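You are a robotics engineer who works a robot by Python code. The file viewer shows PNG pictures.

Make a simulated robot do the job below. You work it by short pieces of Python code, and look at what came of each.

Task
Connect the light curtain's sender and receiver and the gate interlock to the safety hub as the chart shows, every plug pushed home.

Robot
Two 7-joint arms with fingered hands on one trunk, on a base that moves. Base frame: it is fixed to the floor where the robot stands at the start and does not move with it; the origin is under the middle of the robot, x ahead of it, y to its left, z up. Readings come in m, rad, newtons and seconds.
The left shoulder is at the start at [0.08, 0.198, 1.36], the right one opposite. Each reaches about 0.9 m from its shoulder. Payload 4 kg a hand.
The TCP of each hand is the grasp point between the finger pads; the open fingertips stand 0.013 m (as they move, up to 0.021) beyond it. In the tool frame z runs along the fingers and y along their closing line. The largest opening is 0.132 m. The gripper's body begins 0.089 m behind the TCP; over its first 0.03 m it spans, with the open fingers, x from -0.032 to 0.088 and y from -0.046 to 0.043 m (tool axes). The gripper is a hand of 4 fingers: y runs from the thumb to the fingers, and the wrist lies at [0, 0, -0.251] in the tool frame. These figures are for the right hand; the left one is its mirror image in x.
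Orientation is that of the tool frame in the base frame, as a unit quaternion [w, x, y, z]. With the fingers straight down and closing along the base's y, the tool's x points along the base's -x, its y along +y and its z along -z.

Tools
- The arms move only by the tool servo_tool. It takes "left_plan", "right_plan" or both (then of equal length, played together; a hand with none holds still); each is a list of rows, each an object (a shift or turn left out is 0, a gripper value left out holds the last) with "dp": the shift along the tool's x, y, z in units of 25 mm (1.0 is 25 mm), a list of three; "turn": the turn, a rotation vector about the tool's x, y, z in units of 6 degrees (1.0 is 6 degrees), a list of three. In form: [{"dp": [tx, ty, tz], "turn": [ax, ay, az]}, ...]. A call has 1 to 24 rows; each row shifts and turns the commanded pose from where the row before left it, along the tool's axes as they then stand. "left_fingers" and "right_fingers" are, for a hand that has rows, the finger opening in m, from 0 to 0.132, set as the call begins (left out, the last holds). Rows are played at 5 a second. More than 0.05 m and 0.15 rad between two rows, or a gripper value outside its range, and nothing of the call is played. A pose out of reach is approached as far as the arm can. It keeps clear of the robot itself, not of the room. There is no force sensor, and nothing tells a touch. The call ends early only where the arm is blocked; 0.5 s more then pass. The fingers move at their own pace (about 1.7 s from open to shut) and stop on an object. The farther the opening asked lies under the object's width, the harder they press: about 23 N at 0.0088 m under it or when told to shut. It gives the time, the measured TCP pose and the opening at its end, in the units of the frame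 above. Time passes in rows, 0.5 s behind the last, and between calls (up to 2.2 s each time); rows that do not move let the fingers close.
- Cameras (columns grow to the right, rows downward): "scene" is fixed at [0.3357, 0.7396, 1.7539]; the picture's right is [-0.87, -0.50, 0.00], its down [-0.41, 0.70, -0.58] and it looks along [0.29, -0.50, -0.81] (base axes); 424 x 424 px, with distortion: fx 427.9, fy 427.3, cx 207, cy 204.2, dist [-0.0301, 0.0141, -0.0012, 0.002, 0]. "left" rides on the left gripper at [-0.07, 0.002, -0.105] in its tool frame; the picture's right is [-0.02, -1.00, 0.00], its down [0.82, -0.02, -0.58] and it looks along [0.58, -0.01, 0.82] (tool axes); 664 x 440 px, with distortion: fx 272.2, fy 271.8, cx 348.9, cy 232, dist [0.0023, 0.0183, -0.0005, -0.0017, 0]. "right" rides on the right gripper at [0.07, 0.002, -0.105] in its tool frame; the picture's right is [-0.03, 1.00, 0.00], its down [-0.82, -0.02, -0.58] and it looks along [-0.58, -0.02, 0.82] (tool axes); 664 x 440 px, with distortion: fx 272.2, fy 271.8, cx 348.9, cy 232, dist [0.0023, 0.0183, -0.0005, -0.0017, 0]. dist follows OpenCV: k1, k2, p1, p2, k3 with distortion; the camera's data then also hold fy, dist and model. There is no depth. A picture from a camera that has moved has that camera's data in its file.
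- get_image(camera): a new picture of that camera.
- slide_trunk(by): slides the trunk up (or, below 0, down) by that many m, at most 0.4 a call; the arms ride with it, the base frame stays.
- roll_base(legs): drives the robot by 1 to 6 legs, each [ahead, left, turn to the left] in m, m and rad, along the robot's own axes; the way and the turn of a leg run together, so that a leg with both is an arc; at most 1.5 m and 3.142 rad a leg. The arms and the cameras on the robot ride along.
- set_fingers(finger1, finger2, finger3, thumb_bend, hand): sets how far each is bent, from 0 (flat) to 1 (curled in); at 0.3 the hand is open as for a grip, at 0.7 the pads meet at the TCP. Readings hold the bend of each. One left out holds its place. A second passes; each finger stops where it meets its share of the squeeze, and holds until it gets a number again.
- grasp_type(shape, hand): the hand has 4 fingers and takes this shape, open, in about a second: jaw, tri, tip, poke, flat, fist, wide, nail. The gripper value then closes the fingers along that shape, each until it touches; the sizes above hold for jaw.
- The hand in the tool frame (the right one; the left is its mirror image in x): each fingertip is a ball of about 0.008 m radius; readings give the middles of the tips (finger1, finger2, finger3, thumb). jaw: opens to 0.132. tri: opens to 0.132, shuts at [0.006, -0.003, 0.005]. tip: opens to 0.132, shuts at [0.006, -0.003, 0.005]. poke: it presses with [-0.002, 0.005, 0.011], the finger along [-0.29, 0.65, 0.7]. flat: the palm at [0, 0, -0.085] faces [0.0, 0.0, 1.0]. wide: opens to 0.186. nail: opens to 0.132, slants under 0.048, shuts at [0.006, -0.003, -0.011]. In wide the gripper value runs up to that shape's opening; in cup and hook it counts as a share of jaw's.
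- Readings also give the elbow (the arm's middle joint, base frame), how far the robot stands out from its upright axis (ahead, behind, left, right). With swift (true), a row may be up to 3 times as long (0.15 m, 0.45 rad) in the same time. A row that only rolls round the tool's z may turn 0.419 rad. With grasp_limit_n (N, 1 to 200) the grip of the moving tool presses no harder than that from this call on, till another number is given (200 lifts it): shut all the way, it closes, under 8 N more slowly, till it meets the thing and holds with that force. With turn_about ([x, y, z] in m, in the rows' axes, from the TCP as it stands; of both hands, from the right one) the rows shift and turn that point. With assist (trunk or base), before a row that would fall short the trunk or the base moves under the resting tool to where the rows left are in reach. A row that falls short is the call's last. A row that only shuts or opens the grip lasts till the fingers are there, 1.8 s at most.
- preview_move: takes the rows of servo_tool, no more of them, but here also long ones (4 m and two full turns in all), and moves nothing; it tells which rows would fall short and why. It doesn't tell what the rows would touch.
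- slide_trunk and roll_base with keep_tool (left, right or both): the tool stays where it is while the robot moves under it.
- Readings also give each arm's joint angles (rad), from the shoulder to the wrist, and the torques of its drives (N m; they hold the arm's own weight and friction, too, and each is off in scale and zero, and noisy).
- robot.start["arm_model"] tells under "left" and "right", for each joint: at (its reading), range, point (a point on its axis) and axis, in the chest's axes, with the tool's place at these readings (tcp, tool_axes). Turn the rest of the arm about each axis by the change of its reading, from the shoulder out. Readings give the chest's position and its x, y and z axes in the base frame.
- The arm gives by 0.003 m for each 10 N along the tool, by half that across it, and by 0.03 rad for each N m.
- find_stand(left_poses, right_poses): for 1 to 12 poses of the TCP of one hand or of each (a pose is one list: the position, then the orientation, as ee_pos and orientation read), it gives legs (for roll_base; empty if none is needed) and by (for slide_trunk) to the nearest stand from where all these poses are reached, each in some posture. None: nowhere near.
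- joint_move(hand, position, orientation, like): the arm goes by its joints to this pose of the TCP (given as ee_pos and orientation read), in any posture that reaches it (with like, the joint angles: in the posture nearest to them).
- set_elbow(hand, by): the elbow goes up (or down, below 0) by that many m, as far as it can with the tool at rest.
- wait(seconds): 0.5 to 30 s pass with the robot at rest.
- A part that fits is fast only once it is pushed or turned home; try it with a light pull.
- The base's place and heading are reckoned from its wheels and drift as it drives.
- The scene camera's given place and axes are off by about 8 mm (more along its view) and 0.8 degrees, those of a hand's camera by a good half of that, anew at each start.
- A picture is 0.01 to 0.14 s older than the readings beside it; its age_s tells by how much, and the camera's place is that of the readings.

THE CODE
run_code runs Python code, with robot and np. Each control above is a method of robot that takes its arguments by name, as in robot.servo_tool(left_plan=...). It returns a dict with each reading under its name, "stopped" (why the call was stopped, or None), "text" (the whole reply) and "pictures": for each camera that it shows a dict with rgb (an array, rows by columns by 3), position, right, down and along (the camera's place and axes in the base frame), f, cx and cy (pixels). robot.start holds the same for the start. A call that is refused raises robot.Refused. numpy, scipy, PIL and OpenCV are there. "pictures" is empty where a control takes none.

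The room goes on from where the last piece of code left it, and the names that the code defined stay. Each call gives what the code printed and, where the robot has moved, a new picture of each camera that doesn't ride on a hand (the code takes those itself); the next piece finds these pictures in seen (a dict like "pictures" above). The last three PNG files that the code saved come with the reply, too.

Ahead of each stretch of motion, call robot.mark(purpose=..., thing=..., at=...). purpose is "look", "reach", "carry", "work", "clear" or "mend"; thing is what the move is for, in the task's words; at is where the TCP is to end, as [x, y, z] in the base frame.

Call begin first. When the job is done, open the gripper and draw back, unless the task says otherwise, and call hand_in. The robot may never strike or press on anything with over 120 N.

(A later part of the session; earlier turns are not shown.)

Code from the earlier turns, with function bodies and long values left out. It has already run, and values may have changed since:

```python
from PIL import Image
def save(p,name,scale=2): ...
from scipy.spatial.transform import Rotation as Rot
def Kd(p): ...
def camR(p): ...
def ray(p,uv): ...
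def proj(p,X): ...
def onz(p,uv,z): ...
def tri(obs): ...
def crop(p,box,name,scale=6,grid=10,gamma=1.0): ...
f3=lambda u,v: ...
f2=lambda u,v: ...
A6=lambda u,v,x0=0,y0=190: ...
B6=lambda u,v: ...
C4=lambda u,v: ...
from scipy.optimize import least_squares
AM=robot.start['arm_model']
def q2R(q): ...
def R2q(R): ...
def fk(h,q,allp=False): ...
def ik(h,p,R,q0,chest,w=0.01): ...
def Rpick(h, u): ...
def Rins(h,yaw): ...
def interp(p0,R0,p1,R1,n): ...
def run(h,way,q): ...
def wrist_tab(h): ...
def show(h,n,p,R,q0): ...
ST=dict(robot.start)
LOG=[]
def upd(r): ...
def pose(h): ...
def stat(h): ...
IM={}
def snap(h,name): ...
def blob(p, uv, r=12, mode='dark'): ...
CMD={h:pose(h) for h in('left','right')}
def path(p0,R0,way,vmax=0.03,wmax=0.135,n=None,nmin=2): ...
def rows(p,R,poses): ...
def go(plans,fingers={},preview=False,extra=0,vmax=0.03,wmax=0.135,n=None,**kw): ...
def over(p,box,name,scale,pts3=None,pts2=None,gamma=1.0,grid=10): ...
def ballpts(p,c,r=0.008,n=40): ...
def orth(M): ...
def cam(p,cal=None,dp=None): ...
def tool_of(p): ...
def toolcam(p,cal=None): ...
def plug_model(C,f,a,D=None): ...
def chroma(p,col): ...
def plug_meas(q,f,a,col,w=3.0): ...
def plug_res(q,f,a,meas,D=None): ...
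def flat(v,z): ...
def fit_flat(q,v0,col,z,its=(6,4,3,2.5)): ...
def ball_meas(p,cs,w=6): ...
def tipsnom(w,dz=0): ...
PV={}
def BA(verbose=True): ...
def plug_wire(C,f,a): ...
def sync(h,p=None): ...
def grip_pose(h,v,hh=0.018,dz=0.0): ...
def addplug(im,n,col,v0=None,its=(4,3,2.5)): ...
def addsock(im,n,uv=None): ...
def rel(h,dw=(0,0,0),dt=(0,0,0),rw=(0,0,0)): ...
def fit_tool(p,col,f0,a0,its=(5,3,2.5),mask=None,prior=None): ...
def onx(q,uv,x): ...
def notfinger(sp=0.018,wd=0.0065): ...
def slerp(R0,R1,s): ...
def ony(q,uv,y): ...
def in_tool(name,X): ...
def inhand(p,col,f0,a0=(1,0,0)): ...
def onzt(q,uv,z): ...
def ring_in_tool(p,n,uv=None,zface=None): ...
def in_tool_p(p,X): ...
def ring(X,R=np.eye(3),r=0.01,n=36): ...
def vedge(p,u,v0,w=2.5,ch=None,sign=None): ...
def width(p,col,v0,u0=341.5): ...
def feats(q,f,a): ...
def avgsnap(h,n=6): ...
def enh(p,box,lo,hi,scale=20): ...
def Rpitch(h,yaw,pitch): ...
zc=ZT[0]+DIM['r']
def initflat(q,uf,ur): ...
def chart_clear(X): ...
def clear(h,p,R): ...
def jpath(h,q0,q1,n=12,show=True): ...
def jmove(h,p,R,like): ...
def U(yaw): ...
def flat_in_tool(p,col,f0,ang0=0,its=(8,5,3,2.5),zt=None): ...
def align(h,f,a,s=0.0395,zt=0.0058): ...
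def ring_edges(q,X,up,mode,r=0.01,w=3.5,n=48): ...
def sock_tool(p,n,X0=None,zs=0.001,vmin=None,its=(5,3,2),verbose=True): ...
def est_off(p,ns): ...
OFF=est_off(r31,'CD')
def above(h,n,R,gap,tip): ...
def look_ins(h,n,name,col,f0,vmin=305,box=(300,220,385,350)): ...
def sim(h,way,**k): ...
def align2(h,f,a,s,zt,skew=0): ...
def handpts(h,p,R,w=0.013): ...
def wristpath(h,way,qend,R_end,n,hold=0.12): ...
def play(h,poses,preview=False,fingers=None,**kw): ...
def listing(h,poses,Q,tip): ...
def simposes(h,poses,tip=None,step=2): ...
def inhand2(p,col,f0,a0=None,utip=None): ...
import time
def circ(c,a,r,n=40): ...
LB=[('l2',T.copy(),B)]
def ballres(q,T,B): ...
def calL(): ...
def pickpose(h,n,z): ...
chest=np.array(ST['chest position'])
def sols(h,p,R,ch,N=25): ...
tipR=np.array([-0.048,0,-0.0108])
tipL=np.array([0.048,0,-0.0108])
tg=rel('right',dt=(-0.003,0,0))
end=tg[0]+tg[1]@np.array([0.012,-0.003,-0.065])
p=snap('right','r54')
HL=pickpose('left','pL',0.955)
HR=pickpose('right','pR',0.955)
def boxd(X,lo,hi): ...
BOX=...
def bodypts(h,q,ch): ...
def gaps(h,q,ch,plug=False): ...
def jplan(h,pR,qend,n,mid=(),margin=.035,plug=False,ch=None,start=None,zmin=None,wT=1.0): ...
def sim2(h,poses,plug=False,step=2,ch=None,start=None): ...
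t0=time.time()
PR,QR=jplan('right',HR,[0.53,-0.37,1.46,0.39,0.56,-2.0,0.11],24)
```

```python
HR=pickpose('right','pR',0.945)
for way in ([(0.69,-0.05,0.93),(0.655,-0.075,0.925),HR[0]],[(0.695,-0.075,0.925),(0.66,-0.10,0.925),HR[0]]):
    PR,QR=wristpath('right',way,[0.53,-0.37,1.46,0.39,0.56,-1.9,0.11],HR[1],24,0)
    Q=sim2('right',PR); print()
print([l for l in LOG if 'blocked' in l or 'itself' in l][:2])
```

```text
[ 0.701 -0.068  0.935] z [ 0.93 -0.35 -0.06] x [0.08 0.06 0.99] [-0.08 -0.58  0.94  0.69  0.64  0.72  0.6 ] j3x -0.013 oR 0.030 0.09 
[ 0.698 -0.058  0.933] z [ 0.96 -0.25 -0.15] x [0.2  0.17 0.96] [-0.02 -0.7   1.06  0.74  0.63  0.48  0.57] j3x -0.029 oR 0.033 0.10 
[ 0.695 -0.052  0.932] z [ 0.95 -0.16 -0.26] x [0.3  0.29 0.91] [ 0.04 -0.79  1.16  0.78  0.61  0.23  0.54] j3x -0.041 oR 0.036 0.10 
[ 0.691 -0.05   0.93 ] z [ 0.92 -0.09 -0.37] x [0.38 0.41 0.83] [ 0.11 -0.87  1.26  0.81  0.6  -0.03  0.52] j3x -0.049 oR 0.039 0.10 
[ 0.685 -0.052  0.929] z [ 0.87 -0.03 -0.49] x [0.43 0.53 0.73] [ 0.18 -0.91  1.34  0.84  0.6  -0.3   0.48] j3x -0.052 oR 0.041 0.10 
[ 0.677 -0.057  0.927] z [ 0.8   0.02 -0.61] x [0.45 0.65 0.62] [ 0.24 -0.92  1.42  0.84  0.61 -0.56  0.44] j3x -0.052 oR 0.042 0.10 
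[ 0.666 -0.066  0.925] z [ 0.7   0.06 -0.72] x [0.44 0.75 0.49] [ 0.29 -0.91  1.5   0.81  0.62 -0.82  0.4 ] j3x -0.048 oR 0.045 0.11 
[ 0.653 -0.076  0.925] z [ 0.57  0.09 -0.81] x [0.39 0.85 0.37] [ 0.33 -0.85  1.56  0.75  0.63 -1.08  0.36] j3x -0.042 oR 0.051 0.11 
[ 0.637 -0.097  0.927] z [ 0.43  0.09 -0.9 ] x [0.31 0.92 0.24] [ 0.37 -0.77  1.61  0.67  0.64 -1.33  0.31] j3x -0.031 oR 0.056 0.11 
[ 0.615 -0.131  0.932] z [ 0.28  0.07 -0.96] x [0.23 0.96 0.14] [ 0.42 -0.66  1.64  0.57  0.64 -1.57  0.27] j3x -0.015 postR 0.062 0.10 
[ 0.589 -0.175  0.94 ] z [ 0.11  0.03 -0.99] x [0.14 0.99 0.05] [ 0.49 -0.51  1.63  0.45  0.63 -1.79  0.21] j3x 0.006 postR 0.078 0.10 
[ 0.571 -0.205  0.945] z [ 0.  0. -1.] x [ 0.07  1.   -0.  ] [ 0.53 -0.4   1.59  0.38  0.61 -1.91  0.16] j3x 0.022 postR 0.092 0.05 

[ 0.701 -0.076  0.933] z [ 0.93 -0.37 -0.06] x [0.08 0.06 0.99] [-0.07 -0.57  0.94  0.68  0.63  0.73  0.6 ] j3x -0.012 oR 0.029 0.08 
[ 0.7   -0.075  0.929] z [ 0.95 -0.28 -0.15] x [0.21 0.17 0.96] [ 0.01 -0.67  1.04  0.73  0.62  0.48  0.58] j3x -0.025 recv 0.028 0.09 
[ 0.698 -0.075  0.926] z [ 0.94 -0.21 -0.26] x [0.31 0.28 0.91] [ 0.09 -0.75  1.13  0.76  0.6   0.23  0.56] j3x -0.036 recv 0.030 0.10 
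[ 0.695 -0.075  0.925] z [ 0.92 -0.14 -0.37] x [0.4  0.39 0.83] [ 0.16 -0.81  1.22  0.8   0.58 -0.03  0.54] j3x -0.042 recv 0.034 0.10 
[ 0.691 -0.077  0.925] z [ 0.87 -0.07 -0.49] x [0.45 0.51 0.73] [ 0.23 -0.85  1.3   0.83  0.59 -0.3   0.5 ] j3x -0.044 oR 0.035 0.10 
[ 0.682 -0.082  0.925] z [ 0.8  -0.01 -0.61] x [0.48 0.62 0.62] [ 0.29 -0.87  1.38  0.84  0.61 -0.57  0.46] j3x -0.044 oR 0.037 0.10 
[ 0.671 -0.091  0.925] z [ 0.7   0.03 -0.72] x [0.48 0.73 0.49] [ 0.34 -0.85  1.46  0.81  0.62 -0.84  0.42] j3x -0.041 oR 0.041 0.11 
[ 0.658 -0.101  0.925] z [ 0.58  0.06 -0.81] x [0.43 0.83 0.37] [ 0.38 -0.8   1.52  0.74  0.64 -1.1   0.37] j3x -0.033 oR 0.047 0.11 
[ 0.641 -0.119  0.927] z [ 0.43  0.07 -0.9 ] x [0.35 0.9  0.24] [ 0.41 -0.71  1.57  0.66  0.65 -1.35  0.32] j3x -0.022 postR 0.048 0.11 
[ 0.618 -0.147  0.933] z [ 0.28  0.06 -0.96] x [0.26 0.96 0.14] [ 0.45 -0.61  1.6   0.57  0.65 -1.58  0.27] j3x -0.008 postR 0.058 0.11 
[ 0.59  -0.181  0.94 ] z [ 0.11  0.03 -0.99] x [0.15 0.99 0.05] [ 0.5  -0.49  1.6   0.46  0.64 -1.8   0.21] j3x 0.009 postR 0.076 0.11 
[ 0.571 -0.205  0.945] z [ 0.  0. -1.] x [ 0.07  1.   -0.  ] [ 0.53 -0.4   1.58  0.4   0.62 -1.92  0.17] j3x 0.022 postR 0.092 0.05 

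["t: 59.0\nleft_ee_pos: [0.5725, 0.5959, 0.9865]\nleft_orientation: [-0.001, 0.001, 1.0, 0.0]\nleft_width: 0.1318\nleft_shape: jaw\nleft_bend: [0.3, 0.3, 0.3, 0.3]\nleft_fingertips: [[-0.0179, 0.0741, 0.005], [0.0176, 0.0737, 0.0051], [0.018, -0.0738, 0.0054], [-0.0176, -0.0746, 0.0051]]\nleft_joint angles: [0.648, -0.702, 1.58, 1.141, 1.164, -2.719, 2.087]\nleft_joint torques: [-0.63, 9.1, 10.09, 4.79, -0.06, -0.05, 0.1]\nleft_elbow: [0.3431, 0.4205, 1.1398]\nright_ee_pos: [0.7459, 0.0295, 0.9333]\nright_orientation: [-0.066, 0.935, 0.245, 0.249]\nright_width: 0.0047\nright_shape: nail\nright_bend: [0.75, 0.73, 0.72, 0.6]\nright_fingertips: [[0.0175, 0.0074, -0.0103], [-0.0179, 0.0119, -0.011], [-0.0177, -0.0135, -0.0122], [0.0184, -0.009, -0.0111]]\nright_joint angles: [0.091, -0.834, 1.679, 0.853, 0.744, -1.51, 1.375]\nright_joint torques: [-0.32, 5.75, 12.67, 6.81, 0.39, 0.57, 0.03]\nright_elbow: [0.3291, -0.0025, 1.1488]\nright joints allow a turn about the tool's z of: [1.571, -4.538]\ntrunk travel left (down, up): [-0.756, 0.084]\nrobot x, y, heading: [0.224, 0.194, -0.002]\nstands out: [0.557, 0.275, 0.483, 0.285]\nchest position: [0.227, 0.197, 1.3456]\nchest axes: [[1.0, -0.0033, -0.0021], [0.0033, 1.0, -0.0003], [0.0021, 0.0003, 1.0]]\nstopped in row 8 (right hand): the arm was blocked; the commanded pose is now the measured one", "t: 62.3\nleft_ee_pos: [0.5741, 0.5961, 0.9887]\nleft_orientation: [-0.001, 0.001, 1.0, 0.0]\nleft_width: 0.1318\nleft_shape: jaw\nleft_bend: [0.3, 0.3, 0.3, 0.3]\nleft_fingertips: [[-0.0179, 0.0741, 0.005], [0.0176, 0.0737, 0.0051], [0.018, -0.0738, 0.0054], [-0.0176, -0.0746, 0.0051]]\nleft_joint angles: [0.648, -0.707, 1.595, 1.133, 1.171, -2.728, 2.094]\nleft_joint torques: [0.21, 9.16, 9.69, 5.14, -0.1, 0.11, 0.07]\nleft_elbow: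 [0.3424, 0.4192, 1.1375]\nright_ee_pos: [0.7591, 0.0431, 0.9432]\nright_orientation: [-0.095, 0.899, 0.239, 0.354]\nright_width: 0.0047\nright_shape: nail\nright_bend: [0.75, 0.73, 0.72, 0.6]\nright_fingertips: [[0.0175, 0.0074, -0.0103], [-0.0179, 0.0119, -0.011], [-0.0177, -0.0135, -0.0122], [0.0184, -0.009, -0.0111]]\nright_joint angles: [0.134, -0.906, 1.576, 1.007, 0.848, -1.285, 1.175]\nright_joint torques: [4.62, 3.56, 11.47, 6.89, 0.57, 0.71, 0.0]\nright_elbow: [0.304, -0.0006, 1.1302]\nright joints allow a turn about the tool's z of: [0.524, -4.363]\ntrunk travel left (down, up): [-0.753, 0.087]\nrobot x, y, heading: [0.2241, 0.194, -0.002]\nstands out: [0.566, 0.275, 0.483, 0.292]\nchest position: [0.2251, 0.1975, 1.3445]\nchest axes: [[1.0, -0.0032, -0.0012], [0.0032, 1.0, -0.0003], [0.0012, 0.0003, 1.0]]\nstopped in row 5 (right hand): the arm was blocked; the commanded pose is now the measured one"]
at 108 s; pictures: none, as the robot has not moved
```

```python
HR=pickpose('right','pR',0.955)
P1=path(*CMD['right'],[HR],.03,.135); Q=sim2('right',P1); print()
PR,QR=jplan('right',HR,[0.52,-0.3,1.14,0.78,2.48,1.99,2.03],20); print(QR[1::2].round(2)); Q=sim2('right',PR)
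```

```text
[ 0.691 -0.086  0.938] z [ 0.94 -0.32 -0.08] x [0.11 0.07 0.99] [ 0.02 -0.65  0.96  0.77  0.54  0.59  0.71] j3x -0.023 recv 0.036 0.11 
[ 0.677 -0.1    0.94 ] z [ 0.96 -0.18 -0.22] x [0.26 0.2  0.94] [ 0.24 -0.86  1.23  0.74 -0.3   0.28  1.46] j3x -0.045 recv 0.053 0.13 
[ 0.662 -0.115  0.942] z [ 0.93 -0.05 -0.38] x [0.37 0.35 0.86] [ 0.45 -1.03  1.66  0.44 -1.45  0.43  2.26] j3x -0.051 table 0.059 0.13 
[ 0.647 -0.13   0.944] z [ 0.85  0.05 -0.53] x [0.44 0.5  0.75] [ 0.58 -1.03  1.66  0.6  -2.25  0.71  2.67] j3x -0.042 table 0.065 0.13 
[ 0.632 -0.144  0.946] z [ 0.72  0.12 -0.68] x [0.46 0.65 0.61] [ 0.64 -0.96  1.66  0.67 -2.66  1.03  2.69] j3x -0.032 table 0.072 0.13 
[ 0.617 -0.159  0.948] z [ 0.57  0.15 -0.81] x [0.44 0.78 0.45] [ 0.69 -0.84  1.66  0.6  -2.86  1.26  2.51] j3x -0.018 table 0.070 0.13 ERR
[ 0.603 -0.174  0.95 ] z [ 0.4   0.14 -0.91] x [0.36 0.88 0.3 ] [ 0.73 -0.67  1.66  0.34 -2.86  1.28  2.26] j3x 0.001 table 0.043 0.13 ERR
[ 0.588 -0.189  0.953] z [ 0.21  0.1  -0.97] x [0.25 0.96 0.15] [ 0.75 -0.48  1.66  0.03 -2.86  1.21  2.05] j3x 0.021 table 0.017 0.13 ERR
[ 0.574 -0.202  0.955] z [ 0.04  0.02 -1.  ] x [0.11 0.99 0.03] [ 0.78 -0.53  1.66  0.03 -2.86  1.13  1.88] j3x 0.018 table -0.002 0.11 ERR
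[ 0.571 -0.205  0.955] z [-0. -0. -1.] x [ 0.07  1.   -0.  ] [ 0.79 -0.54  1.66  0.03 -2.86  1.1   1.83] j3x 0.018 table -0.007 0.06 ERR

rows needed 32.2
[[-0.17 -0.53  0.9   0.7   0.84  0.97  0.68]
 [-0.23 -0.57  0.95  0.77  1.12  1.12  0.78]
 [-0.24 -0.57  1.01  0.81  1.34  1.29  0.89]
 [-0.2  -0.55  1.07  0.84  1.52  1.45  1.01]
 [-0.13 -0.51  1.13  0.85  1.67  1.61  1.14]
 [-0.03 -0.47  1.19  0.85  1.82  1.76  1.29]
 [ 0.09 -0.43  1.24  0.84  1.97  1.89  1.45]
 [ 0.24 -0.39  1.27  0.82  2.12  2.01  1.62]
 [ 0.41 -0.36  1.29  0.79  2.28  2.1   1.81]
 [ 0.53 -0.34  1.31  0.78  2.39  2.16  1.94]]
[ 0.686 -0.087  0.94 ] z [ 0.85 -0.52 -0.03] x [-0.11 -0.24  0.96] [-0.17 -0.54  0.92  0.68  0.84  0.98  0.69] j3x -0.006 oR 0.037 0.19 
[ 0.665 -0.105  0.941] z [ 0.74 -0.66 -0.13] x [-0.33 -0.52  0.79] [-0.23 -0.58  0.98  0.73  1.11  1.13  0.79] j3x -0.011 table 0.036 0.22 
[ 0.65  -0.124  0.943] z [ 0.6  -0.76 -0.25] x [-0.58 -0.63  0.52] [-0.24 -0.58  1.04  0.78  1.33  1.28  0.9 ] j3x -0.011 table 0.037 0.22 
[ 0.638 -0.14   0.946] z [ 0.43 -0.81 -0.4 ] x [-0.81 -0.54  0.21] [-0.2  -0.55  1.08  0.82  1.52  1.45  1.01] j3x -0.008 table 0.049 0.22 
[ 0.628 -0.152  0.948] z [ 0.27 -0.78 -0.56] x [-0.96 -0.29 -0.06] [-0.13 -0.51  1.12  0.86  1.67  1.61  1.13] j3x -0.003 table 0.065 0.22 
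[ 0.618 -0.162  0.949] z [ 0.13 -0.69 -0.71] x [-0.96  0.07 -0.26] [-0.03 -0.46  1.15  0.89  1.82  1.77  1.27] j3x 0.005 table 0.074 0.22 
[ 0.607 -0.172  0.95 ] z [ 0.03 -0.54 -0.84] x [-0.82  0.46 -0.33] [ 0.09 -0.4   1.17  0.91  1.95  1.92  1.42] j3x 0.013 postR 0.070 0.22 
[ 0.594 -0.184  0.95 ] z [-0.03 -0.35 -0.94] x [-0.55  0.79 -0.28] [ 0.24 -0.35  1.17  0.93  2.09  2.06  1.58] j3x 0.022 postR 0.066 0.22 
[ 0.58  -0.197  0.951] z [-0.03 -0.14 -0.99] x [-0.18  0.97 -0.13] [ 0.41 -0.31  1.15  0.94  2.23  2.19  1.75] j3x 0.032 postR 0.082 0.22 
[ 0.571 -0.205  0.955] z [ 0.  0. -1.] x [ 0.07  1.   -0.  ] [ 0.53 -0.28  1.13  0.95  2.32  2.27  1.87] j3x 0.038 postR 0.092 0.10
at 108 s; pictures: none, as the robot has not moved
```

```python
def withchest(ch,fn):
    old=dict(ST)
    try:
        for h in('left','right'):
            q=np.array(old[h+'_joint angles']); c0=np.array(old['chest position'])
            for s in np.linspace(0,1,6)[1:]: q,e=ik(h,*CMD[h],q,c0+(ch-c0)*s)
            ST[h+'_joint angles']=q
        ST['chest position']=ch; return fn()
    finally: ST.update(old)
HR=pickpose('right','pR',0.915); HL=pickpose('left','pL',0.915)
def t():
    for way in ([(0.675,-0.09,0.935),(0.63,-0.13,0.93),HR[0]],):
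        PR,QR=wristpath('right',way,[0.45,-0.1,1.2,0.39,0.56,-1.8,0.11],HR[1],24,0); sim2('right',PR); print()
    sim2('left',path(*CMD['left'],[HL],n=24),step=4)
withchest(chest+[-0.08,0,0],t)
```

```text
[ 0.698 -0.077  0.936] z [ 0.93 -0.36 -0.06] x [0.09 0.06 0.99] [-0.05 -0.28  0.84  0.52  0.65  0.69  0.6 ] j3x 0.032 oR 0.032 0.08 
[ 0.692 -0.08   0.936] z [ 0.95 -0.28 -0.16] x [0.21 0.16 0.96] [ 0.02 -0.42  1.    0.56  0.67  0.44  0.54] j3x 0.010 recv 0.037 0.09 
[ 0.684 -0.084  0.936] z [ 0.94 -0.21 -0.26] x [0.31 0.27 0.91] [ 0.1  -0.54  1.17  0.54  0.7   0.2   0.47] j3x -0.007 recv 0.045 0.09 
[ 0.676 -0.089  0.935] z [ 0.91 -0.14 -0.38] x [0.4  0.38 0.83] [ 0.17 -0.63  1.37  0.45  0.69 -0.02  0.43] j3x -0.019 table 0.051 0.10 
[ 0.666 -0.096  0.934] z [ 0.86 -0.08 -0.5 ] x [0.47 0.49 0.73] [ 0.23 -0.68  1.52  0.39  0.63 -0.25  0.44] j3x -0.025 table 0.053 0.10 
[ 0.655 -0.106  0.933] z [ 0.79 -0.04 -0.61] x [0.51 0.6  0.62] [ 0.29 -0.69  1.61  0.36  0.61 -0.5   0.43] j3x -0.024 table 0.055 0.10 
[ 0.642 -0.118  0.932] z [ 0.69  0.01 -0.72] x [0.51 0.7  0.5 ] [ 0.34 -0.65  1.66  0.33  0.6  -0.75  0.4 ] j3x -0.017 table 0.058 0.10 
[ 0.628 -0.132  0.93 ] z [ 0.57  0.04 -0.82] x [0.48 0.8  0.37] [ 0.38 -0.55  1.66  0.29  0.6  -1.    0.37] j3x -0.003 table 0.062 0.11 
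[ 0.614 -0.148  0.927] z [ 0.43  0.05 -0.9 ] x [0.41 0.88 0.25] [ 0.41 -0.41  1.63  0.2   0.6  -1.23  0.32] j3x 0.017 table 0.066 0.11 
[ 0.599 -0.167  0.923] z [ 0.28  0.05 -0.96] x [0.31 0.94 0.14] [ 0.43 -0.24  1.56  0.11  0.58 -1.43  0.27] j3x 0.042 table 0.068 0.11 
[ 0.582 -0.19   0.918] z [ 0.11  0.03 -0.99] x [0.17 0.98 0.05] [ 0.44 -0.06  1.44  0.04  0.55 -1.6   0.2 ] j3x 0.070 table 0.067 0.12 
[ 0.571 -0.205  0.915] z [ 0.  0. -1.] x [ 0.07  1.   -0.  ] [ 0.44  0.06  1.33  0.03  0.52 -1.71  0.15] j3x 0.087 table 0.066 0.05 

[0.505 0.556 1.028] z [-0.  0. -1.] x [-0.97  0.24  0.  ] [ 0.42 -0.33  1.33  0.98  1.08 -2.61  1.99] j3x 0.029 postS 0.169 0.07 
[0.525 0.51  1.005] z [-0.  0. -1.] x [-0.86  0.51  0.  ] [ 0.29 -0.28  1.19  1.05  1.03 -2.56  1.78] j3x 0.033 table 0.156 0.07 
[0.546 0.464 0.981] z [-0.  0. -1.] x [-0.68  0.73  0.  ] [ 0.17 -0.21  1.05  1.08  0.98 -2.49  1.56] j3x 0.044 table 0.132 0.07 
[0.567 0.418 0.958] z [-0.  0. -1.] x [-0.45  0.89  0.  ] [ 0.06 -0.11  0.9   1.09  0.91 -2.4   1.32] j3x 0.060 table 0.109 0.07 
[0.587 0.372 0.934] z [-0.  0. -1.] x [-0.18  0.98  0.  ] [-0.05  0.01  0.75  1.05  0.83 -2.29  1.06] j3x 0.080 table 0.085 0.07 
[0.604 0.334 0.915] z [-0. -0. -1.] x [ 0.06  1.   -0.  ] [-0.13  0.13  0.63  1.    0.77 -2.18  0.83] j3x 0.100 table 0.066 0.03
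at 108 s; pictures: none, as the robot has not moved
```

```python
HR=pickpose('right','pR',0.90); HL=pickpose('left','pL',0.90)
robot.mark(purpose='reach',thing="the purple lead's two plugs",at=[float(x) for x in HR[0]])
r=upd(robot.roll_base(legs=[[-0.07,0,0]],keep_tool='both')); print(r['stopped'],ST['robot x, y, heading'])
r=upd(robot.grasp_type(shape='nail',hand='left'))
stat('right'); stat('left'); sync('right'); sync('left')
PR,QR=wristpath('right',[(0.682,-0.087,0.932),(0.64,-0.12,0.926),HR[0]],[0.45,-0.1,1.2,0.39,0.56,-1.8,0.11],HR[1],24,0); sim2('right',PR)
PL_=path(*CMD['left'],[(HL[0]+[-0.02,0.05,0.045],slerp(CMD['left'][1],HL[1],.8)) ,HL],n=24) if False else path(*CMD['left'],[HL],n=24)
sim2('left',PL_,step=4)
def play2(P,preview=False,fingers={},**kw):
    a={h+'_plan':rows(*CMD[h],ps) for h,ps in P.items()}
    if preview: print(robot.preview_move(**a)['text']); return
    for h,f in fingers.items(): a[h+'_fingers']=f
    r=upd(robot.servo_tool(**a,**kw)); print('stopped',r['stopped'],[l for l in r['text'].split('\n') if 'stopped' in l or 'short' in l])
    for h,ps in P.items():
        CMD[h]=ps[-1]; p,R=pose(h); print(h,'err mm',((p-CMD[h][0])*1000).round(1),'deg',np.degrees(Rot.from_matrix(R@CMD[h][1].T).as_rotvec()).round(2)); stat(h)
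    LOG.append(r['text']); return r
play2({'right':PR,'left':PL_},preview=True)
```

```text
None [0.0689, 0.1956, -0.003]
right t 111.8 p [ 0.7028 -0.076   0.936 ] z [ 0.9058 -0.4237  0.0011] x [-0.0017 -0.0011  1.    ] w 0.0238 
  q [-0.101, -0.194, 0.726, 0.499, 0.627, 0.864, 0.644] tau [-0.13, 8.81, 10.65, 5.74, -0.45, 0.58, 0.04] elbow [0.2297, 0.0083, 1.1233] chest [0.0708, 0.1988, 1.4154] 
  tips [[0.0177, 0.0197, -0.011], [-0.0172, 0.02, -0.0111], [-0.0178, -0.0194, -0.011], [0.0182, -0.0193, -0.0109]] [0.69, 0.68, 0.69, 0.53]
left t 111.8 p [0.4894 0.5945 1.0465] z [ 0.  0. -1.] x [-1.     0.006  0.   ] w 0.1318 
  q [0.541, -0.405, 1.466, 0.92, 1.077, -2.618, 2.108] tau [-0.26, 12.48, 10.7, 4.9, 0.06, 0.01, 0.05] elbow [0.234, 0.4434, 1.2093] chest [0.0708, 0.1988, 1.4154] 
  tips [[-0.0179, 0.0741, 0.005], [0.0176, 0.0737, 0.0051], [0.018, -0.0738, 0.0054], [-0.0176, -0.0746, 0.0051]] [0.3, 0.3, 0.3, 0.3]
[ 0.701 -0.076  0.935] z [ 0.93 -0.37 -0.06] x [0.09 0.06 0.99] [-0.05 -0.29  0.82  0.53  0.63  0.7   0.61] j3x 0.030 oR 0.029 0.08 
[ 0.696 -0.079  0.934] z [ 0.94 -0.29 -0.16] x [0.21 0.17 0.96] [ 0.02 -0.43  0.98  0.56  0.66  0.45  0.54] j3x 0.009 recv 0.033 0.10 
[ 0.69  -0.082  0.933] z [ 0.94 -0.22 -0.27] x [0.32 0.28 0.91] [ 0.09 -0.54  1.15  0.54  0.69  0.22  0.47] j3x -0.007 recv 0.039 0.10 
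[ 0.683 -0.086  0.932] z [ 0.91 -0.15 -0.38] x [0.41 0.39 0.82] [ 0.16 -0.63  1.36  0.45  0.68  0.    0.42] j3x -0.019 oR 0.046 0.10 
[ 0.675 -0.092  0.931] z [ 0.86 -0.09 -0.5 ] x [0.47 0.5  0.72] [ 0.22 -0.67  1.51  0.37  0.62 -0.22  0.43] j3x -0.024 table 0.049 0.10 
[ 0.664 -0.1    0.93 ] z [ 0.79 -0.04 -0.62] x [0.5  0.61 0.61] [ 0.28 -0.68  1.6   0.34  0.59 -0.47  0.42] j3x -0.023 table 0.052 0.10 
[ 0.652 -0.11   0.928] z [ 0.69  0.   -0.72] x [0.5  0.72 0.48] [ 0.33 -0.64  1.66  0.29  0.58 -0.72  0.39] j3x -0.016 table 0.055 0.10 
[ 0.638 -0.122  0.926] z [ 0.57  0.04 -0.82] x [0.46 0.81 0.36] [ 0.36 -0.55  1.66  0.26  0.58 -0.97  0.35] j3x -0.004 table 0.058 0.11 
[ 0.623 -0.138  0.921] z [ 0.43  0.05 -0.9 ] x [0.39 0.89 0.24] [ 0.39 -0.42  1.63  0.18  0.58 -1.19  0.3 ] j3x 0.016 table 0.061 0.11 
[ 0.605 -0.16   0.915] z [ 0.27  0.05 -0.96] x [0.29 0.95 0.13] [ 0.42 -0.26  1.56  0.1   0.56 -1.38  0.24] j3x 0.040 table 0.060 0.11 
[ 0.585 -0.187  0.906] z [ 0.11  0.02 -0.99] x [0.16 0.99 0.04] [ 0.44 -0.08  1.43  0.03  0.53 -1.55  0.16] j3x 0.066 table 0.055 0.11 
[ 0.571 -0.205  0.9  ] z [ 0.  0. -1.] x [ 0.07  1.   -0.  ] [ 0.45  0.03  1.32  0.03  0.49 -1.65  0.12] j3x 0.083 table 0.051 0.05 
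[0.506 0.556 1.025] z [ 0.  0. -1.] x [-0.97  0.24  0.  ] [ 0.42 -0.38  1.35  1.    1.04 -2.57  1.94] j3x 0.021 postS 0.167 0.07 
[0.527 0.51  0.999] z [ 0.  0. -1.] x [-0.86  0.51  0.  ] [ 0.3  -0.34  1.21  1.06  0.99 -2.5   1.73] j3x 0.025 table 0.150 0.07 
[0.547 0.464 0.973] z [ 0.  0. -1.] x [-0.68  0.73  0.  ] [ 0.17 -0.26  1.06  1.09  0.93 -2.42  1.51] j3x 0.036 table 0.124 0.07 
[0.567 0.418 0.947] z [ 0.  0. -1.] x [-0.45  0.89  0.  ] [ 0.05 -0.16  0.92  1.08  0.86 -2.33  1.27] j3x 0.051 table 0.098 0.07 
[0.587 0.372 0.921] z [ 0.  0. -1.] x [-0.18  0.98  0.  ] [-0.05 -0.04  0.77  1.04  0.79 -2.21  1.01] j3x 0.072 table 0.072 0.07 
[0.604 0.334 0.9  ] z [ 0.  0. -1.] x [0.06 1.   0.  ] [-0.13  0.08  0.65  0.97  0.72 -2.1   0.79] j3x 0.092 table 0.051 0.03 
every row is in reach
left fingertips at the last pose, as now bent (base frame): [[0.676, 0.311, 0.895], [0.678, 0.347, 0.895], [0.53, 0.356, 0.895], [0.528, 0.32, 0.895]]
right fingertips at the last pose, as now bent (base frame): [[0.592, -0.189, 0.911], [0.589, -0.225, 0.911], [0.55, -0.222, 0.911], [0.553, -0.186, 0.911]]
at 112 s; pictures: scene
```

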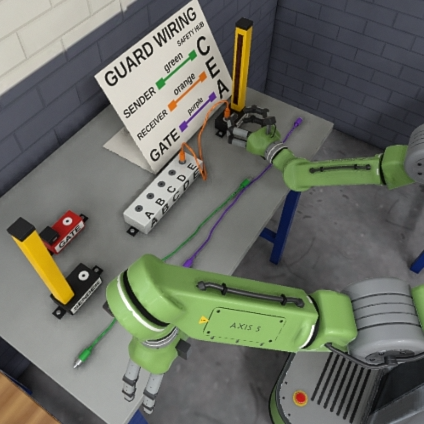

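```python
play2({'right':PR,'left':PL_},fingers={'right':0.024,'left':0.024})
pr=snap('right','r55'); pl=snap('left','l3'); save(pr,'a.png'); save(pl,'b.png')
```

```text
stopped None []
right err mm [-0.7 -0.5 -0.9] deg [ 0.17  0.16 -0.05]
right t 117.7 p [ 0.5701 -0.2059  0.8991] z [-0.0027  0.0029 -1.    ] x [0.0749 0.9972 0.0027] w 0.0239 
  q [0.452, 0.012, 1.349, 0.021, 0.501, -1.656, 0.117] tau [-0.2, 13.28, 12.8, 5.8, 0.04, 0.0, 0.02] elbow [0.3044, -0.0774, 1.2435] chest [0.0734, 0.1955, 1.4117] 
  tips [[0.0177, 0.0197, -0.011], [-0.0172, 0.02, -0.0111], [-0.0181, -0.0197, -0.0107], [0.0179, -0.0198, -0.0109]] [0.69, 0.68, 0.68, 0.52]
left err mm [-3.4 -1.1  0.6] deg [0.18 0.48 0.2 ]
left t 117.7 p [0.6009 0.3328 0.9006] z [-0.0084  0.0031 -1.    ] x [0.058  0.9983 0.0026] w 0.0238 
  q [-0.129, 0.024, 0.759, 0.911, 0.716, -2.101, 0.794] tau [0.22, 17.75, 9.74, 4.86, -0.03, -0.1, 0.05] elbow [0.2948, 0.3747, 1.1508] chest [0.0734, 0.1955, 1.4117] 
  tips [[-0.0176, 0.0202, -0.0103], [0.0179, 0.0207, -0.0103], [0.0181, -0.0195, -0.0111], [-0.0181, -0.0203, -0.0108]] [0.68, 0.68, 0.68, 0.52]
at 118 s; pictures: scene, a.png, b.png
```

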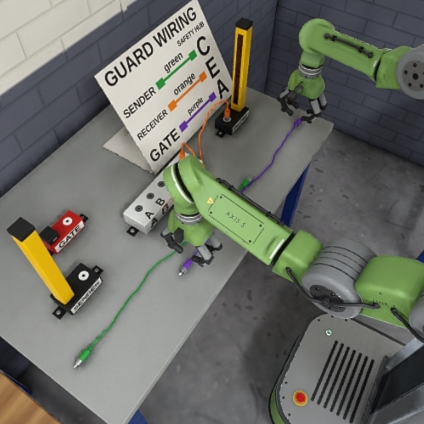

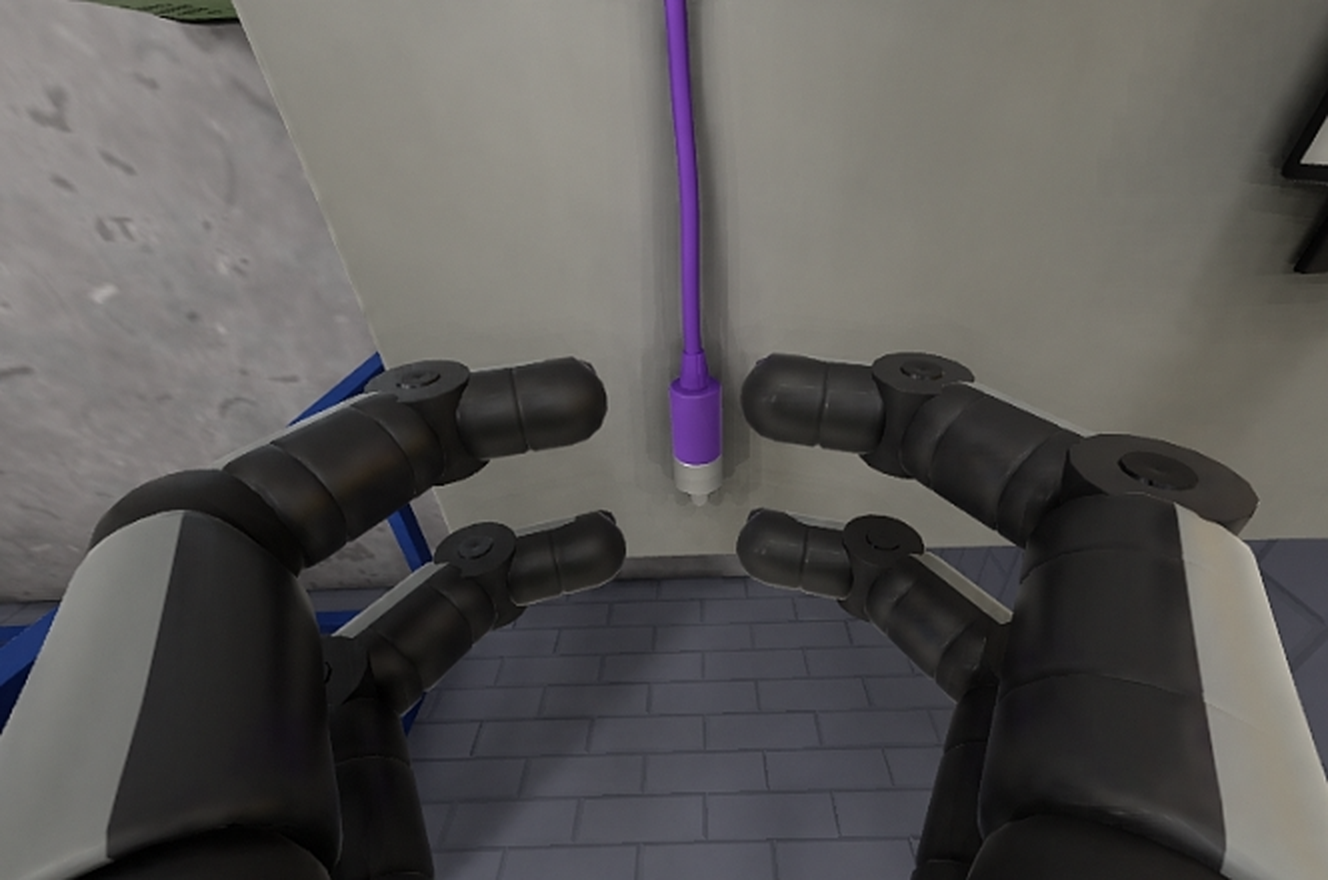

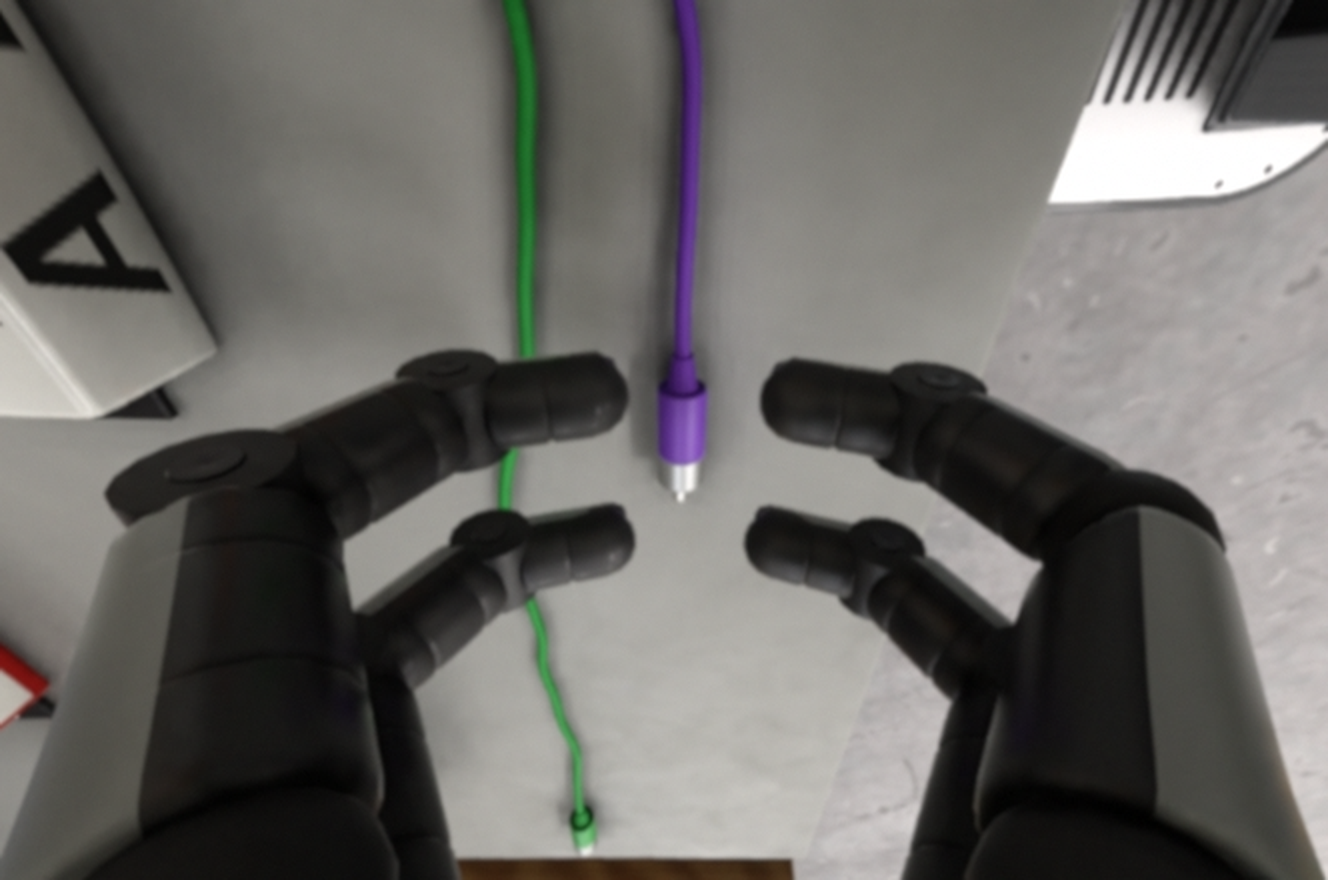

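```python
pl=avgsnap('left',6); pl['tcp'],pl['R']=pose('left'); pl['tips']=np.array(ST['left_fingertips']); IM['l3']=pl
Tn=np.array([[-.018,.020,-.0108],[.018,.020,-.0108],[.018,-.020,-.0108],[-.018,-.020,-.0108]])
q=toolcam(pl); C=proj(q,Tn); print(C)
Bn=ball_meas(pl,[(C[0],(20,-30,70)),(C[1],(16,-20,70)),(C[2],(16,110,200)),(C[3],(20,110,210))],w=4)
print('left',[(e.mean()*1000).round(2) for e in ballres(q,Tn,Bn)])
pr=IM['r55']; Tr=Tn*[-1,1,1]; qr=toolcam(pr); Cr=proj(qr,Tr)
Br=ball_meas(pr,[(Cr[0],(20,110,210)),(Cr[1],(16,110,200)),(Cr[2],(16,-20,70)),(Cr[3],(20,-30,70))],w=4)
print('right',[(e.mean()*1000).round(2) for e in ballres(qr,Tr,Br)])
LB.append(('l3',Tn,Bn))
for n,col in(('pL','p'),('gL','g')):
    v,m,res=fit_flat(cam(pl),PV[n]+[*OFF[:2],0],col,zc,(6,4,3,2.5)); print(n,v,PV[n],m[2].sum(),res.std())
    if n=='pL': mp=m
    else: mg=m
LPL=[('l3',PV['pL'],mp),('l3',PV['gL'],mg)]
x=calL()
fL,aL,m=flat_in_tool(pl,'p',(0.041,0.001,0.042)); fR,aR,m=flat_in_tool(pr,'p',(-0.039,0.002,0.041))
q=toolcam(pl)
over(q,(280,165,410,300),'a.png',7,np.vstack([ballpts(q,t,.008,40) for t in Tn]+[plug_wire(q['position'],fL,aL)]),np.vstack(Bn),gamma=.8)
over(qr,(280,165,410,300),'b.png',7,np.vstack([ballpts(qr,t,.008,40) for t in Tr]+[plug_wire(qr['position'],fR,aR)]),np.vstack(Br),gamma=.8)
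```

```text
[[293.3314 197.9439]
 [300.3459 269.619 ]
 [389.7741 271.606 ]
 [401.164  200.9475]]
left [np.float64(-0.65), np.float64(-0.5), np.float64(-0.15), np.float64(-0.19)]
right [np.float64(0.04), np.float64(0.11), np.float64(-0.57), np.float64(-0.66)]
pL [0.6066 0.3729 1.5151] [0.6052 0.3733 1.5092] 33 0.30109800576024875
gL [0.6793 0.6534 1.445 ] [0.6766 0.658  1.5037] 31 0.3692975532129642
l2 [(np.float64(0.06), np.float64(0.15)), (np.float64(-0.08), np.float64(0.38)), (np.float64(0.39), np.float64(0.27)), (np.float64(-0.25), np.float64(0.04))]
l3 [(np.float64(-0.39), np.float64(0.07)), (np.float64(-0.19), np.float64(0.22)), (np.float64(-0.25), np.float64(0.04)), (np.float64(-0.23), np.float64(0.06))]
l3 plug 0.05 0.26
l3 plug 0.17 0.59
cal [ 0.0012  0.0005  0.0063 -0.0013  0.005  -0.0072] sd [0.0005 0.0004 0.0004 0.0036 0.0033 0.0021] off [ 0.0014  0.0008 -0.0014]
face [0.0418 0.0032 0.0439] yaw 0.2 n 33 rms 0.30 world [0.6065 0.3746 0.8564]
face [-0.0386  0.0036  0.0417] yaw -0.6 n 33 rms 0.15 world [ 0.5703 -0.2471  0.858 ]
at 118 s; pictures: a.png, b.png
```

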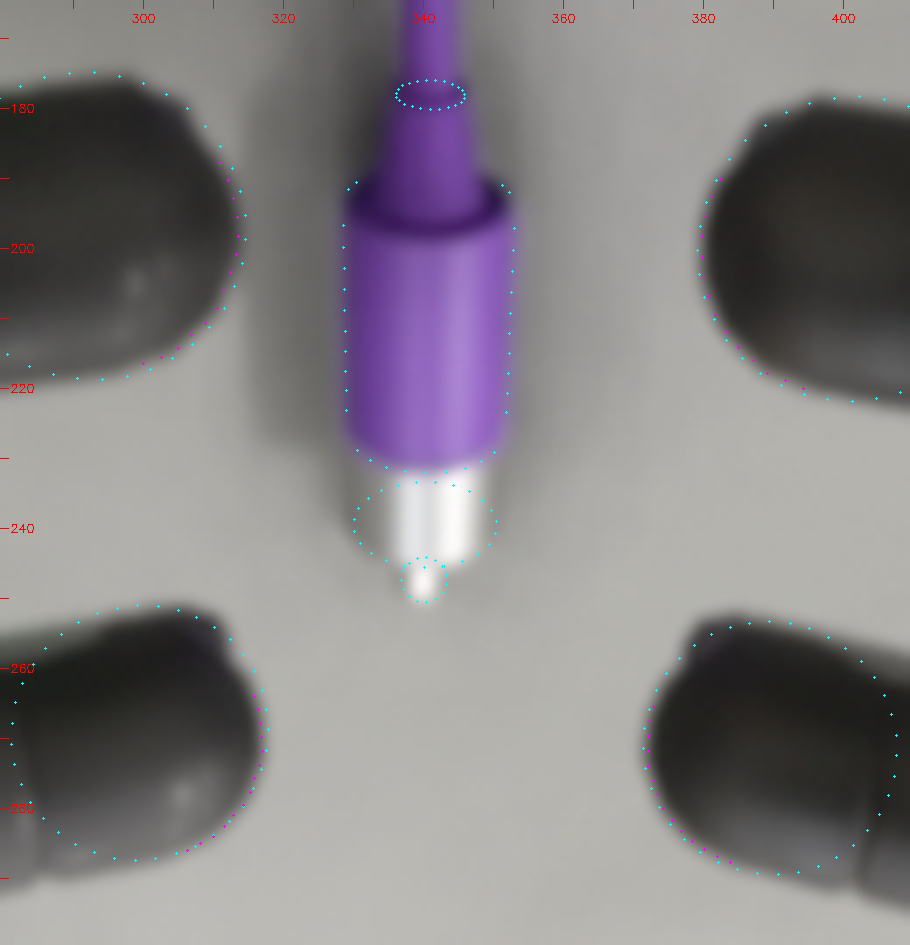

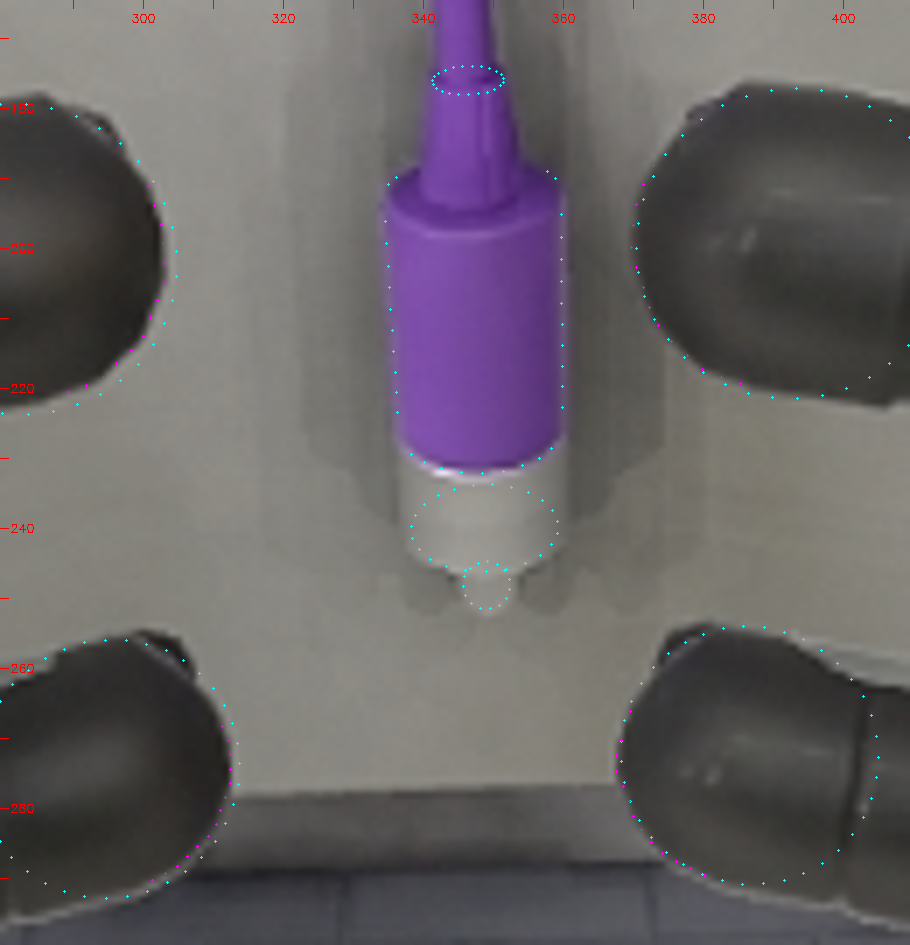

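```python
fL=np.array([0.0412,0.0032,0.043])
TL=align2('left',fL,aL,0.022,-0.0112); TR=align2('right',fR,aR,0.0215,-0.0112); print(TL[0],TR[0])
robot.mark(purpose='reach',thing="the purple lead's two plugs",at=[float(x) for x in TR[0]])
def descend(h,T):
    p0,R0=CMD[h]; return [(np.r_[T[0][:2],T[0][2]+0.015],T[1]),T]
go({'left':descend('left',TL),'right':descend('right',TR)},n=7)
pr=snap('right','r56'); pl=snap('left','l4')
fL,aL,m=flat_in_tool(pl,'p',(0.040,0.0,-0.011)); fR,aR,m=flat_in_tool(pr,'p',(-0.0395,0.0,-0.011))
o=[]
for p,f,a in((pl,fL,aL),(pr,fR,aR)):
    q=toolcam(p); over(q,(290,170,400,340),'a.png',6,plug_wire(q['position'],f,a),None,gamma=.7); o.append(np.array(Image.open('a.png')))
Image.fromarray(np.hstack(o)).save('a.png')
```

```text
[0.6077 0.3349 0.8459] [ 0.574  -0.2047  0.8471]
left err mm [-1.7  1.2  1. ] deg [ 0.08  0.08 -0.11]
left t 119.8 p [0.606  0.3361 0.8469] z [-0.0014  0.0015 -1.    ] x [0.0594 0.9982 0.0014] w 0.0241 
  q [-0.122, 0.087, 0.637, 0.833, 0.604, -1.888, 0.675] tau [0.63, 17.3, 8.95, 4.41, -0.26, 0.13, 0.04] elbow [0.3001, 0.3764, 1.1393] chest [0.0719, 0.196, 1.4092] 
  tips [[-0.0176, 0.0202, -0.0103], [0.0179, 0.0207, -0.0103], [0.0181, -0.0195, -0.0111], [-0.0181, -0.0203, -0.0108]] [0.68, 0.68, 0.69, 0.52]
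right err mm [-0.1 -1.3 -0.2] deg [-0.16  0.01 -0.2 ]
right t 119.8 p [ 0.5739 -0.206   0.8469] z [-0.0001 -0.0028 -1.    ] x [ 0.0665  0.9978 -0.0028] w 0.024 
  q [0.445, 0.084, 1.077, 0.168, 0.464, -1.58, 0.086] tau [-0.25, 12.62, 12.12, 5.28, 0.04, -0.04, 0.03] elbow [0.3115, -0.0803, 1.2101] chest [0.0719, 0.196, 1.4092] 
  tips [[0.0177, 0.0197, -0.011], [-0.0172, 0.02, -0.0111], [-0.0181, -0.0197, -0.0107], [0.0179, -0.0198, -0.0109]] [0.69, 0.68, 0.68, 0.52]
face [ 0.0388 -0.0001 -0.0095] yaw 0.6 n 33 rms 0.27 world [0.6056 0.3749 0.8576]
face [-0.0394 -0.0011 -0.0105] yaw -0.1 n 33 rms 0.20 world [ 0.5693 -0.2465  0.8571]
at 120 s; pictures: scene, a.png
```

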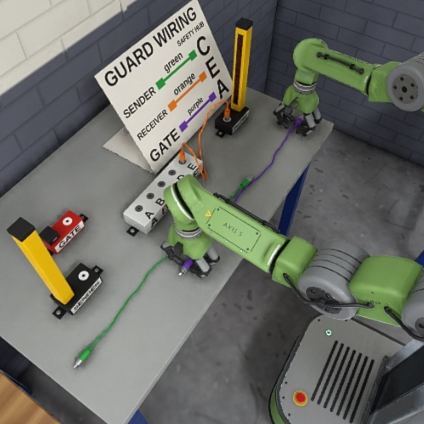

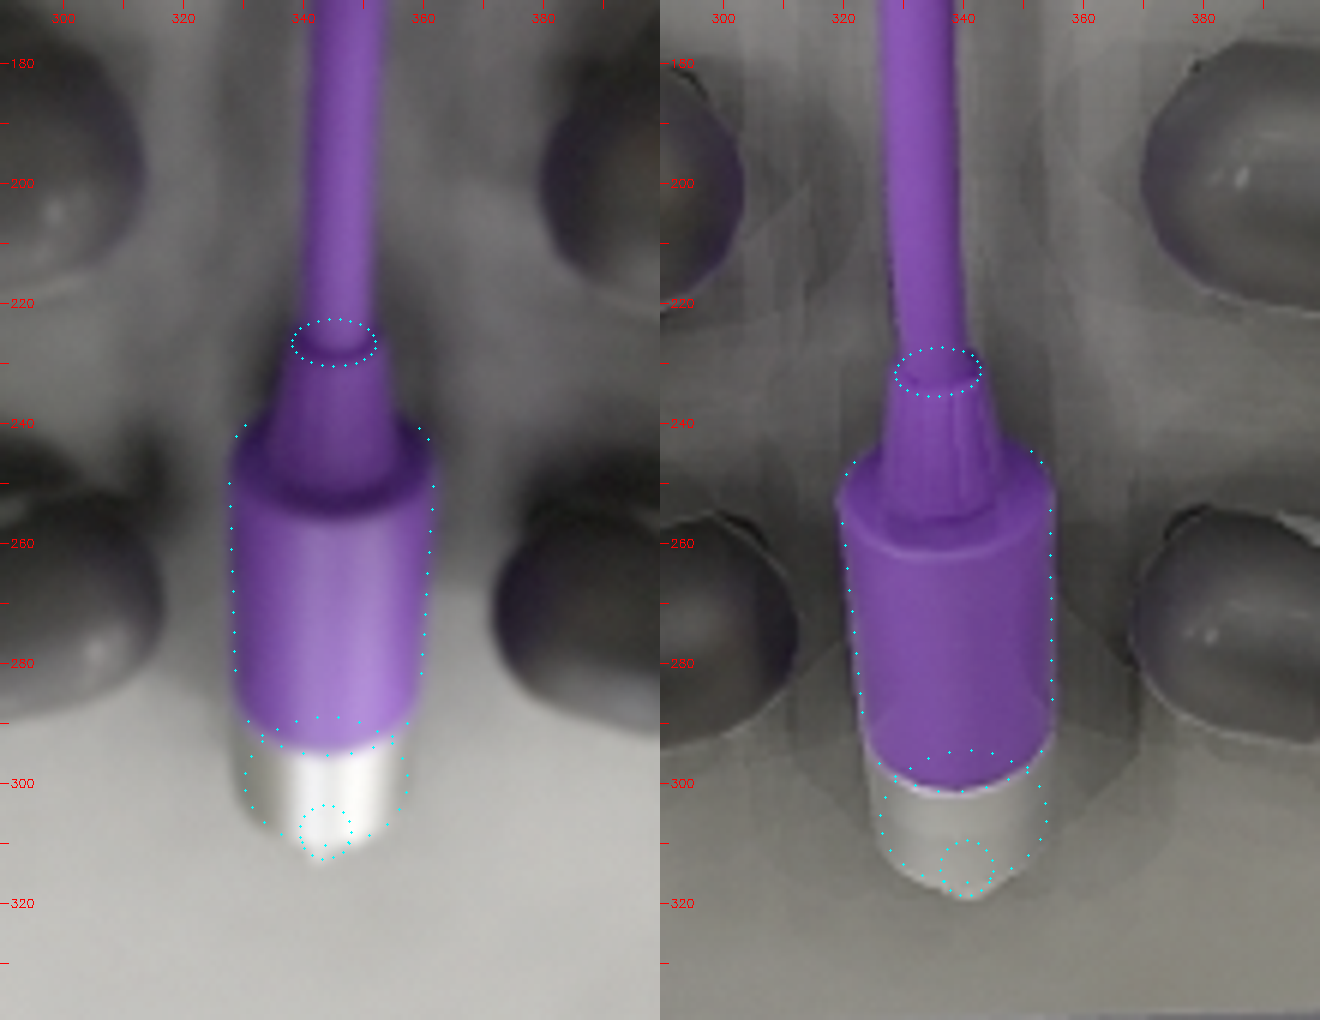

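```python
go({'left':[rel('left',dt=(-0.0012,0,0.0009))],'right':[rel('right',dt=(0,-0.0007,0.0006))]},{'left':0.0,'right':0.0},n=1,extra=7,grasp_limit_n=8)
pr=snap('right','r57'); pl=snap('left','l5')
robot.mark(purpose='carry',thing="the purple lead, to the gate interlock and hub socket A",at=[0.916,0.415,0.955])
go({'left':[rel('left',dw=(0,-0.002,0.03))],'right':[rel('right',dw=(0,0.002,0.03))]},vmax=0.009)
pr=snap('right','r58'); pl=snap('left','l6'); o=[]
for p,f0 in((pl,(0.0395,0,-0.0105)),(pr,(-0.0395,0,-0.0105))):
    f,a,m,res,sd=inhand2(p,'p',f0); print(f,a,res.std(),sd[:3])
    q=toolcam(p); over(q,(290,170,400,340),'a.png',6,plug_wire(q['position'],f,a),None,gamma=.7); o.append(np.array(Image.open('a.png')))
Image.fromarray(np.hstack(o)).save('a.png')
```

```text
left err mm [-2.4  0.7  0.8] deg [-0.08  0.08 -0.11]
left t 122.2 p [0.6052 0.3344 0.8458] z [-0.0015 -0.0014 -1.    ] x [ 0.0594  0.9982 -0.0015] w 0.0054 
  q [-0.126, 0.08, 0.656, 0.813, 0.6, -1.88, 0.674] tau [0.09, 16.45, 8.94, 4.52, -0.01, -0.15, 0.11] elbow [0.3042, 0.3718, 1.1443] chest [0.0716, 0.196, 1.4087] 
  tips [[-0.0176, 0.006, -0.0105], [0.0177, 0.0127, -0.012], [0.0175, -0.0126, -0.0121], [-0.0169, -0.009, -0.011]] [0.76, 0.72, 0.73, 0.6]
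right err mm [ 0.2 -1.1  0.1] deg [-0.08 -0.08 -0.36]
right t 122.2 p [ 0.5735 -0.2058  0.8466] z [ 0.0014 -0.0015 -1.    ] x [ 0.0693  0.9976 -0.0014] w 0.0052 
  q [0.445, 0.072, 1.031, 0.258, 0.483, -1.623, 0.103] tau [-0.32, 11.75, 10.86, 5.01, -0.05, -0.19, 0.01] elbow [0.3075, -0.0793, 1.1987] chest [0.0716, 0.196, 1.4087] 
  tips [[0.0174, 0.0057, -0.0114], [-0.0188, 0.0131, -0.0124], [-0.0177, -0.0119, -0.0118], [0.0184, -0.0092, -0.0114]] [0.75, 0.73, 0.72, 0.6]
left err mm [-1.4 -0.3  1.4] deg [ 0.08  0.08 -0.11]
left t 123.7 p [0.6062 0.3314 0.8764] z [-0.0014  0.0015 -1.    ] x [0.0594 0.9982 0.0014] w 0.0049 
  q [-0.131, 0.042, 0.744, 0.838, 0.653, -1.984, 0.731] tau [0.2, 18.49, 9.94, 5.04, -0.02, -0.01, 0.07] elbow [0.2988, 0.3709, 1.1458] chest [0.0718, 0.1959, 1.4087] 
  tips [[-0.0176, 0.006, -0.0105], [0.0177, 0.0127, -0.012], [0.0175, -0.0126, -0.0121], [-0.0169, -0.009, -0.011]] [0.75, 0.72, 0.73, 0.86]
right err mm [-1.5  0.2 -0.7] deg [-0.25 -0.07 -0.2 ]
right t 123.7 p [ 0.5718 -0.2025  0.8758] z [ 0.0013 -0.0043 -1.    ] x [ 0.0665  0.9978 -0.0042] w 0.0049 
  q [0.436, 0.012, 1.15, 0.265, 0.52, -1.71, 0.147] tau [-0.45, 13.53, 12.75, 5.93, 0.06, -0.06, 0.05] elbow [0.3019, -0.0742, 1.2088] chest [0.0718, 0.1959, 1.4087] 
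  tips [[0.0174, 0.0057, -0.0114], [-0.0188, 0.0131, -0.0124], [-0.0177, -0.0119, -0.0118], [0.0184, -0.0092, -0.0114]] [0.75, 0.73, 0.72, 0.6]
[ 0.0411  0.0001 -0.0093] [-0.9998 -0.0213  0.0053] 0.30300236979210304 [0.0006 0.0001 0.0003]
[-0.0395 -0.001  -0.01  ] [ 0.9999  0.0047 -0.0163] 0.42338860757874064 [0.0005 0.0002 0.0003]
at 124 s; pictures: scene, a.png
```

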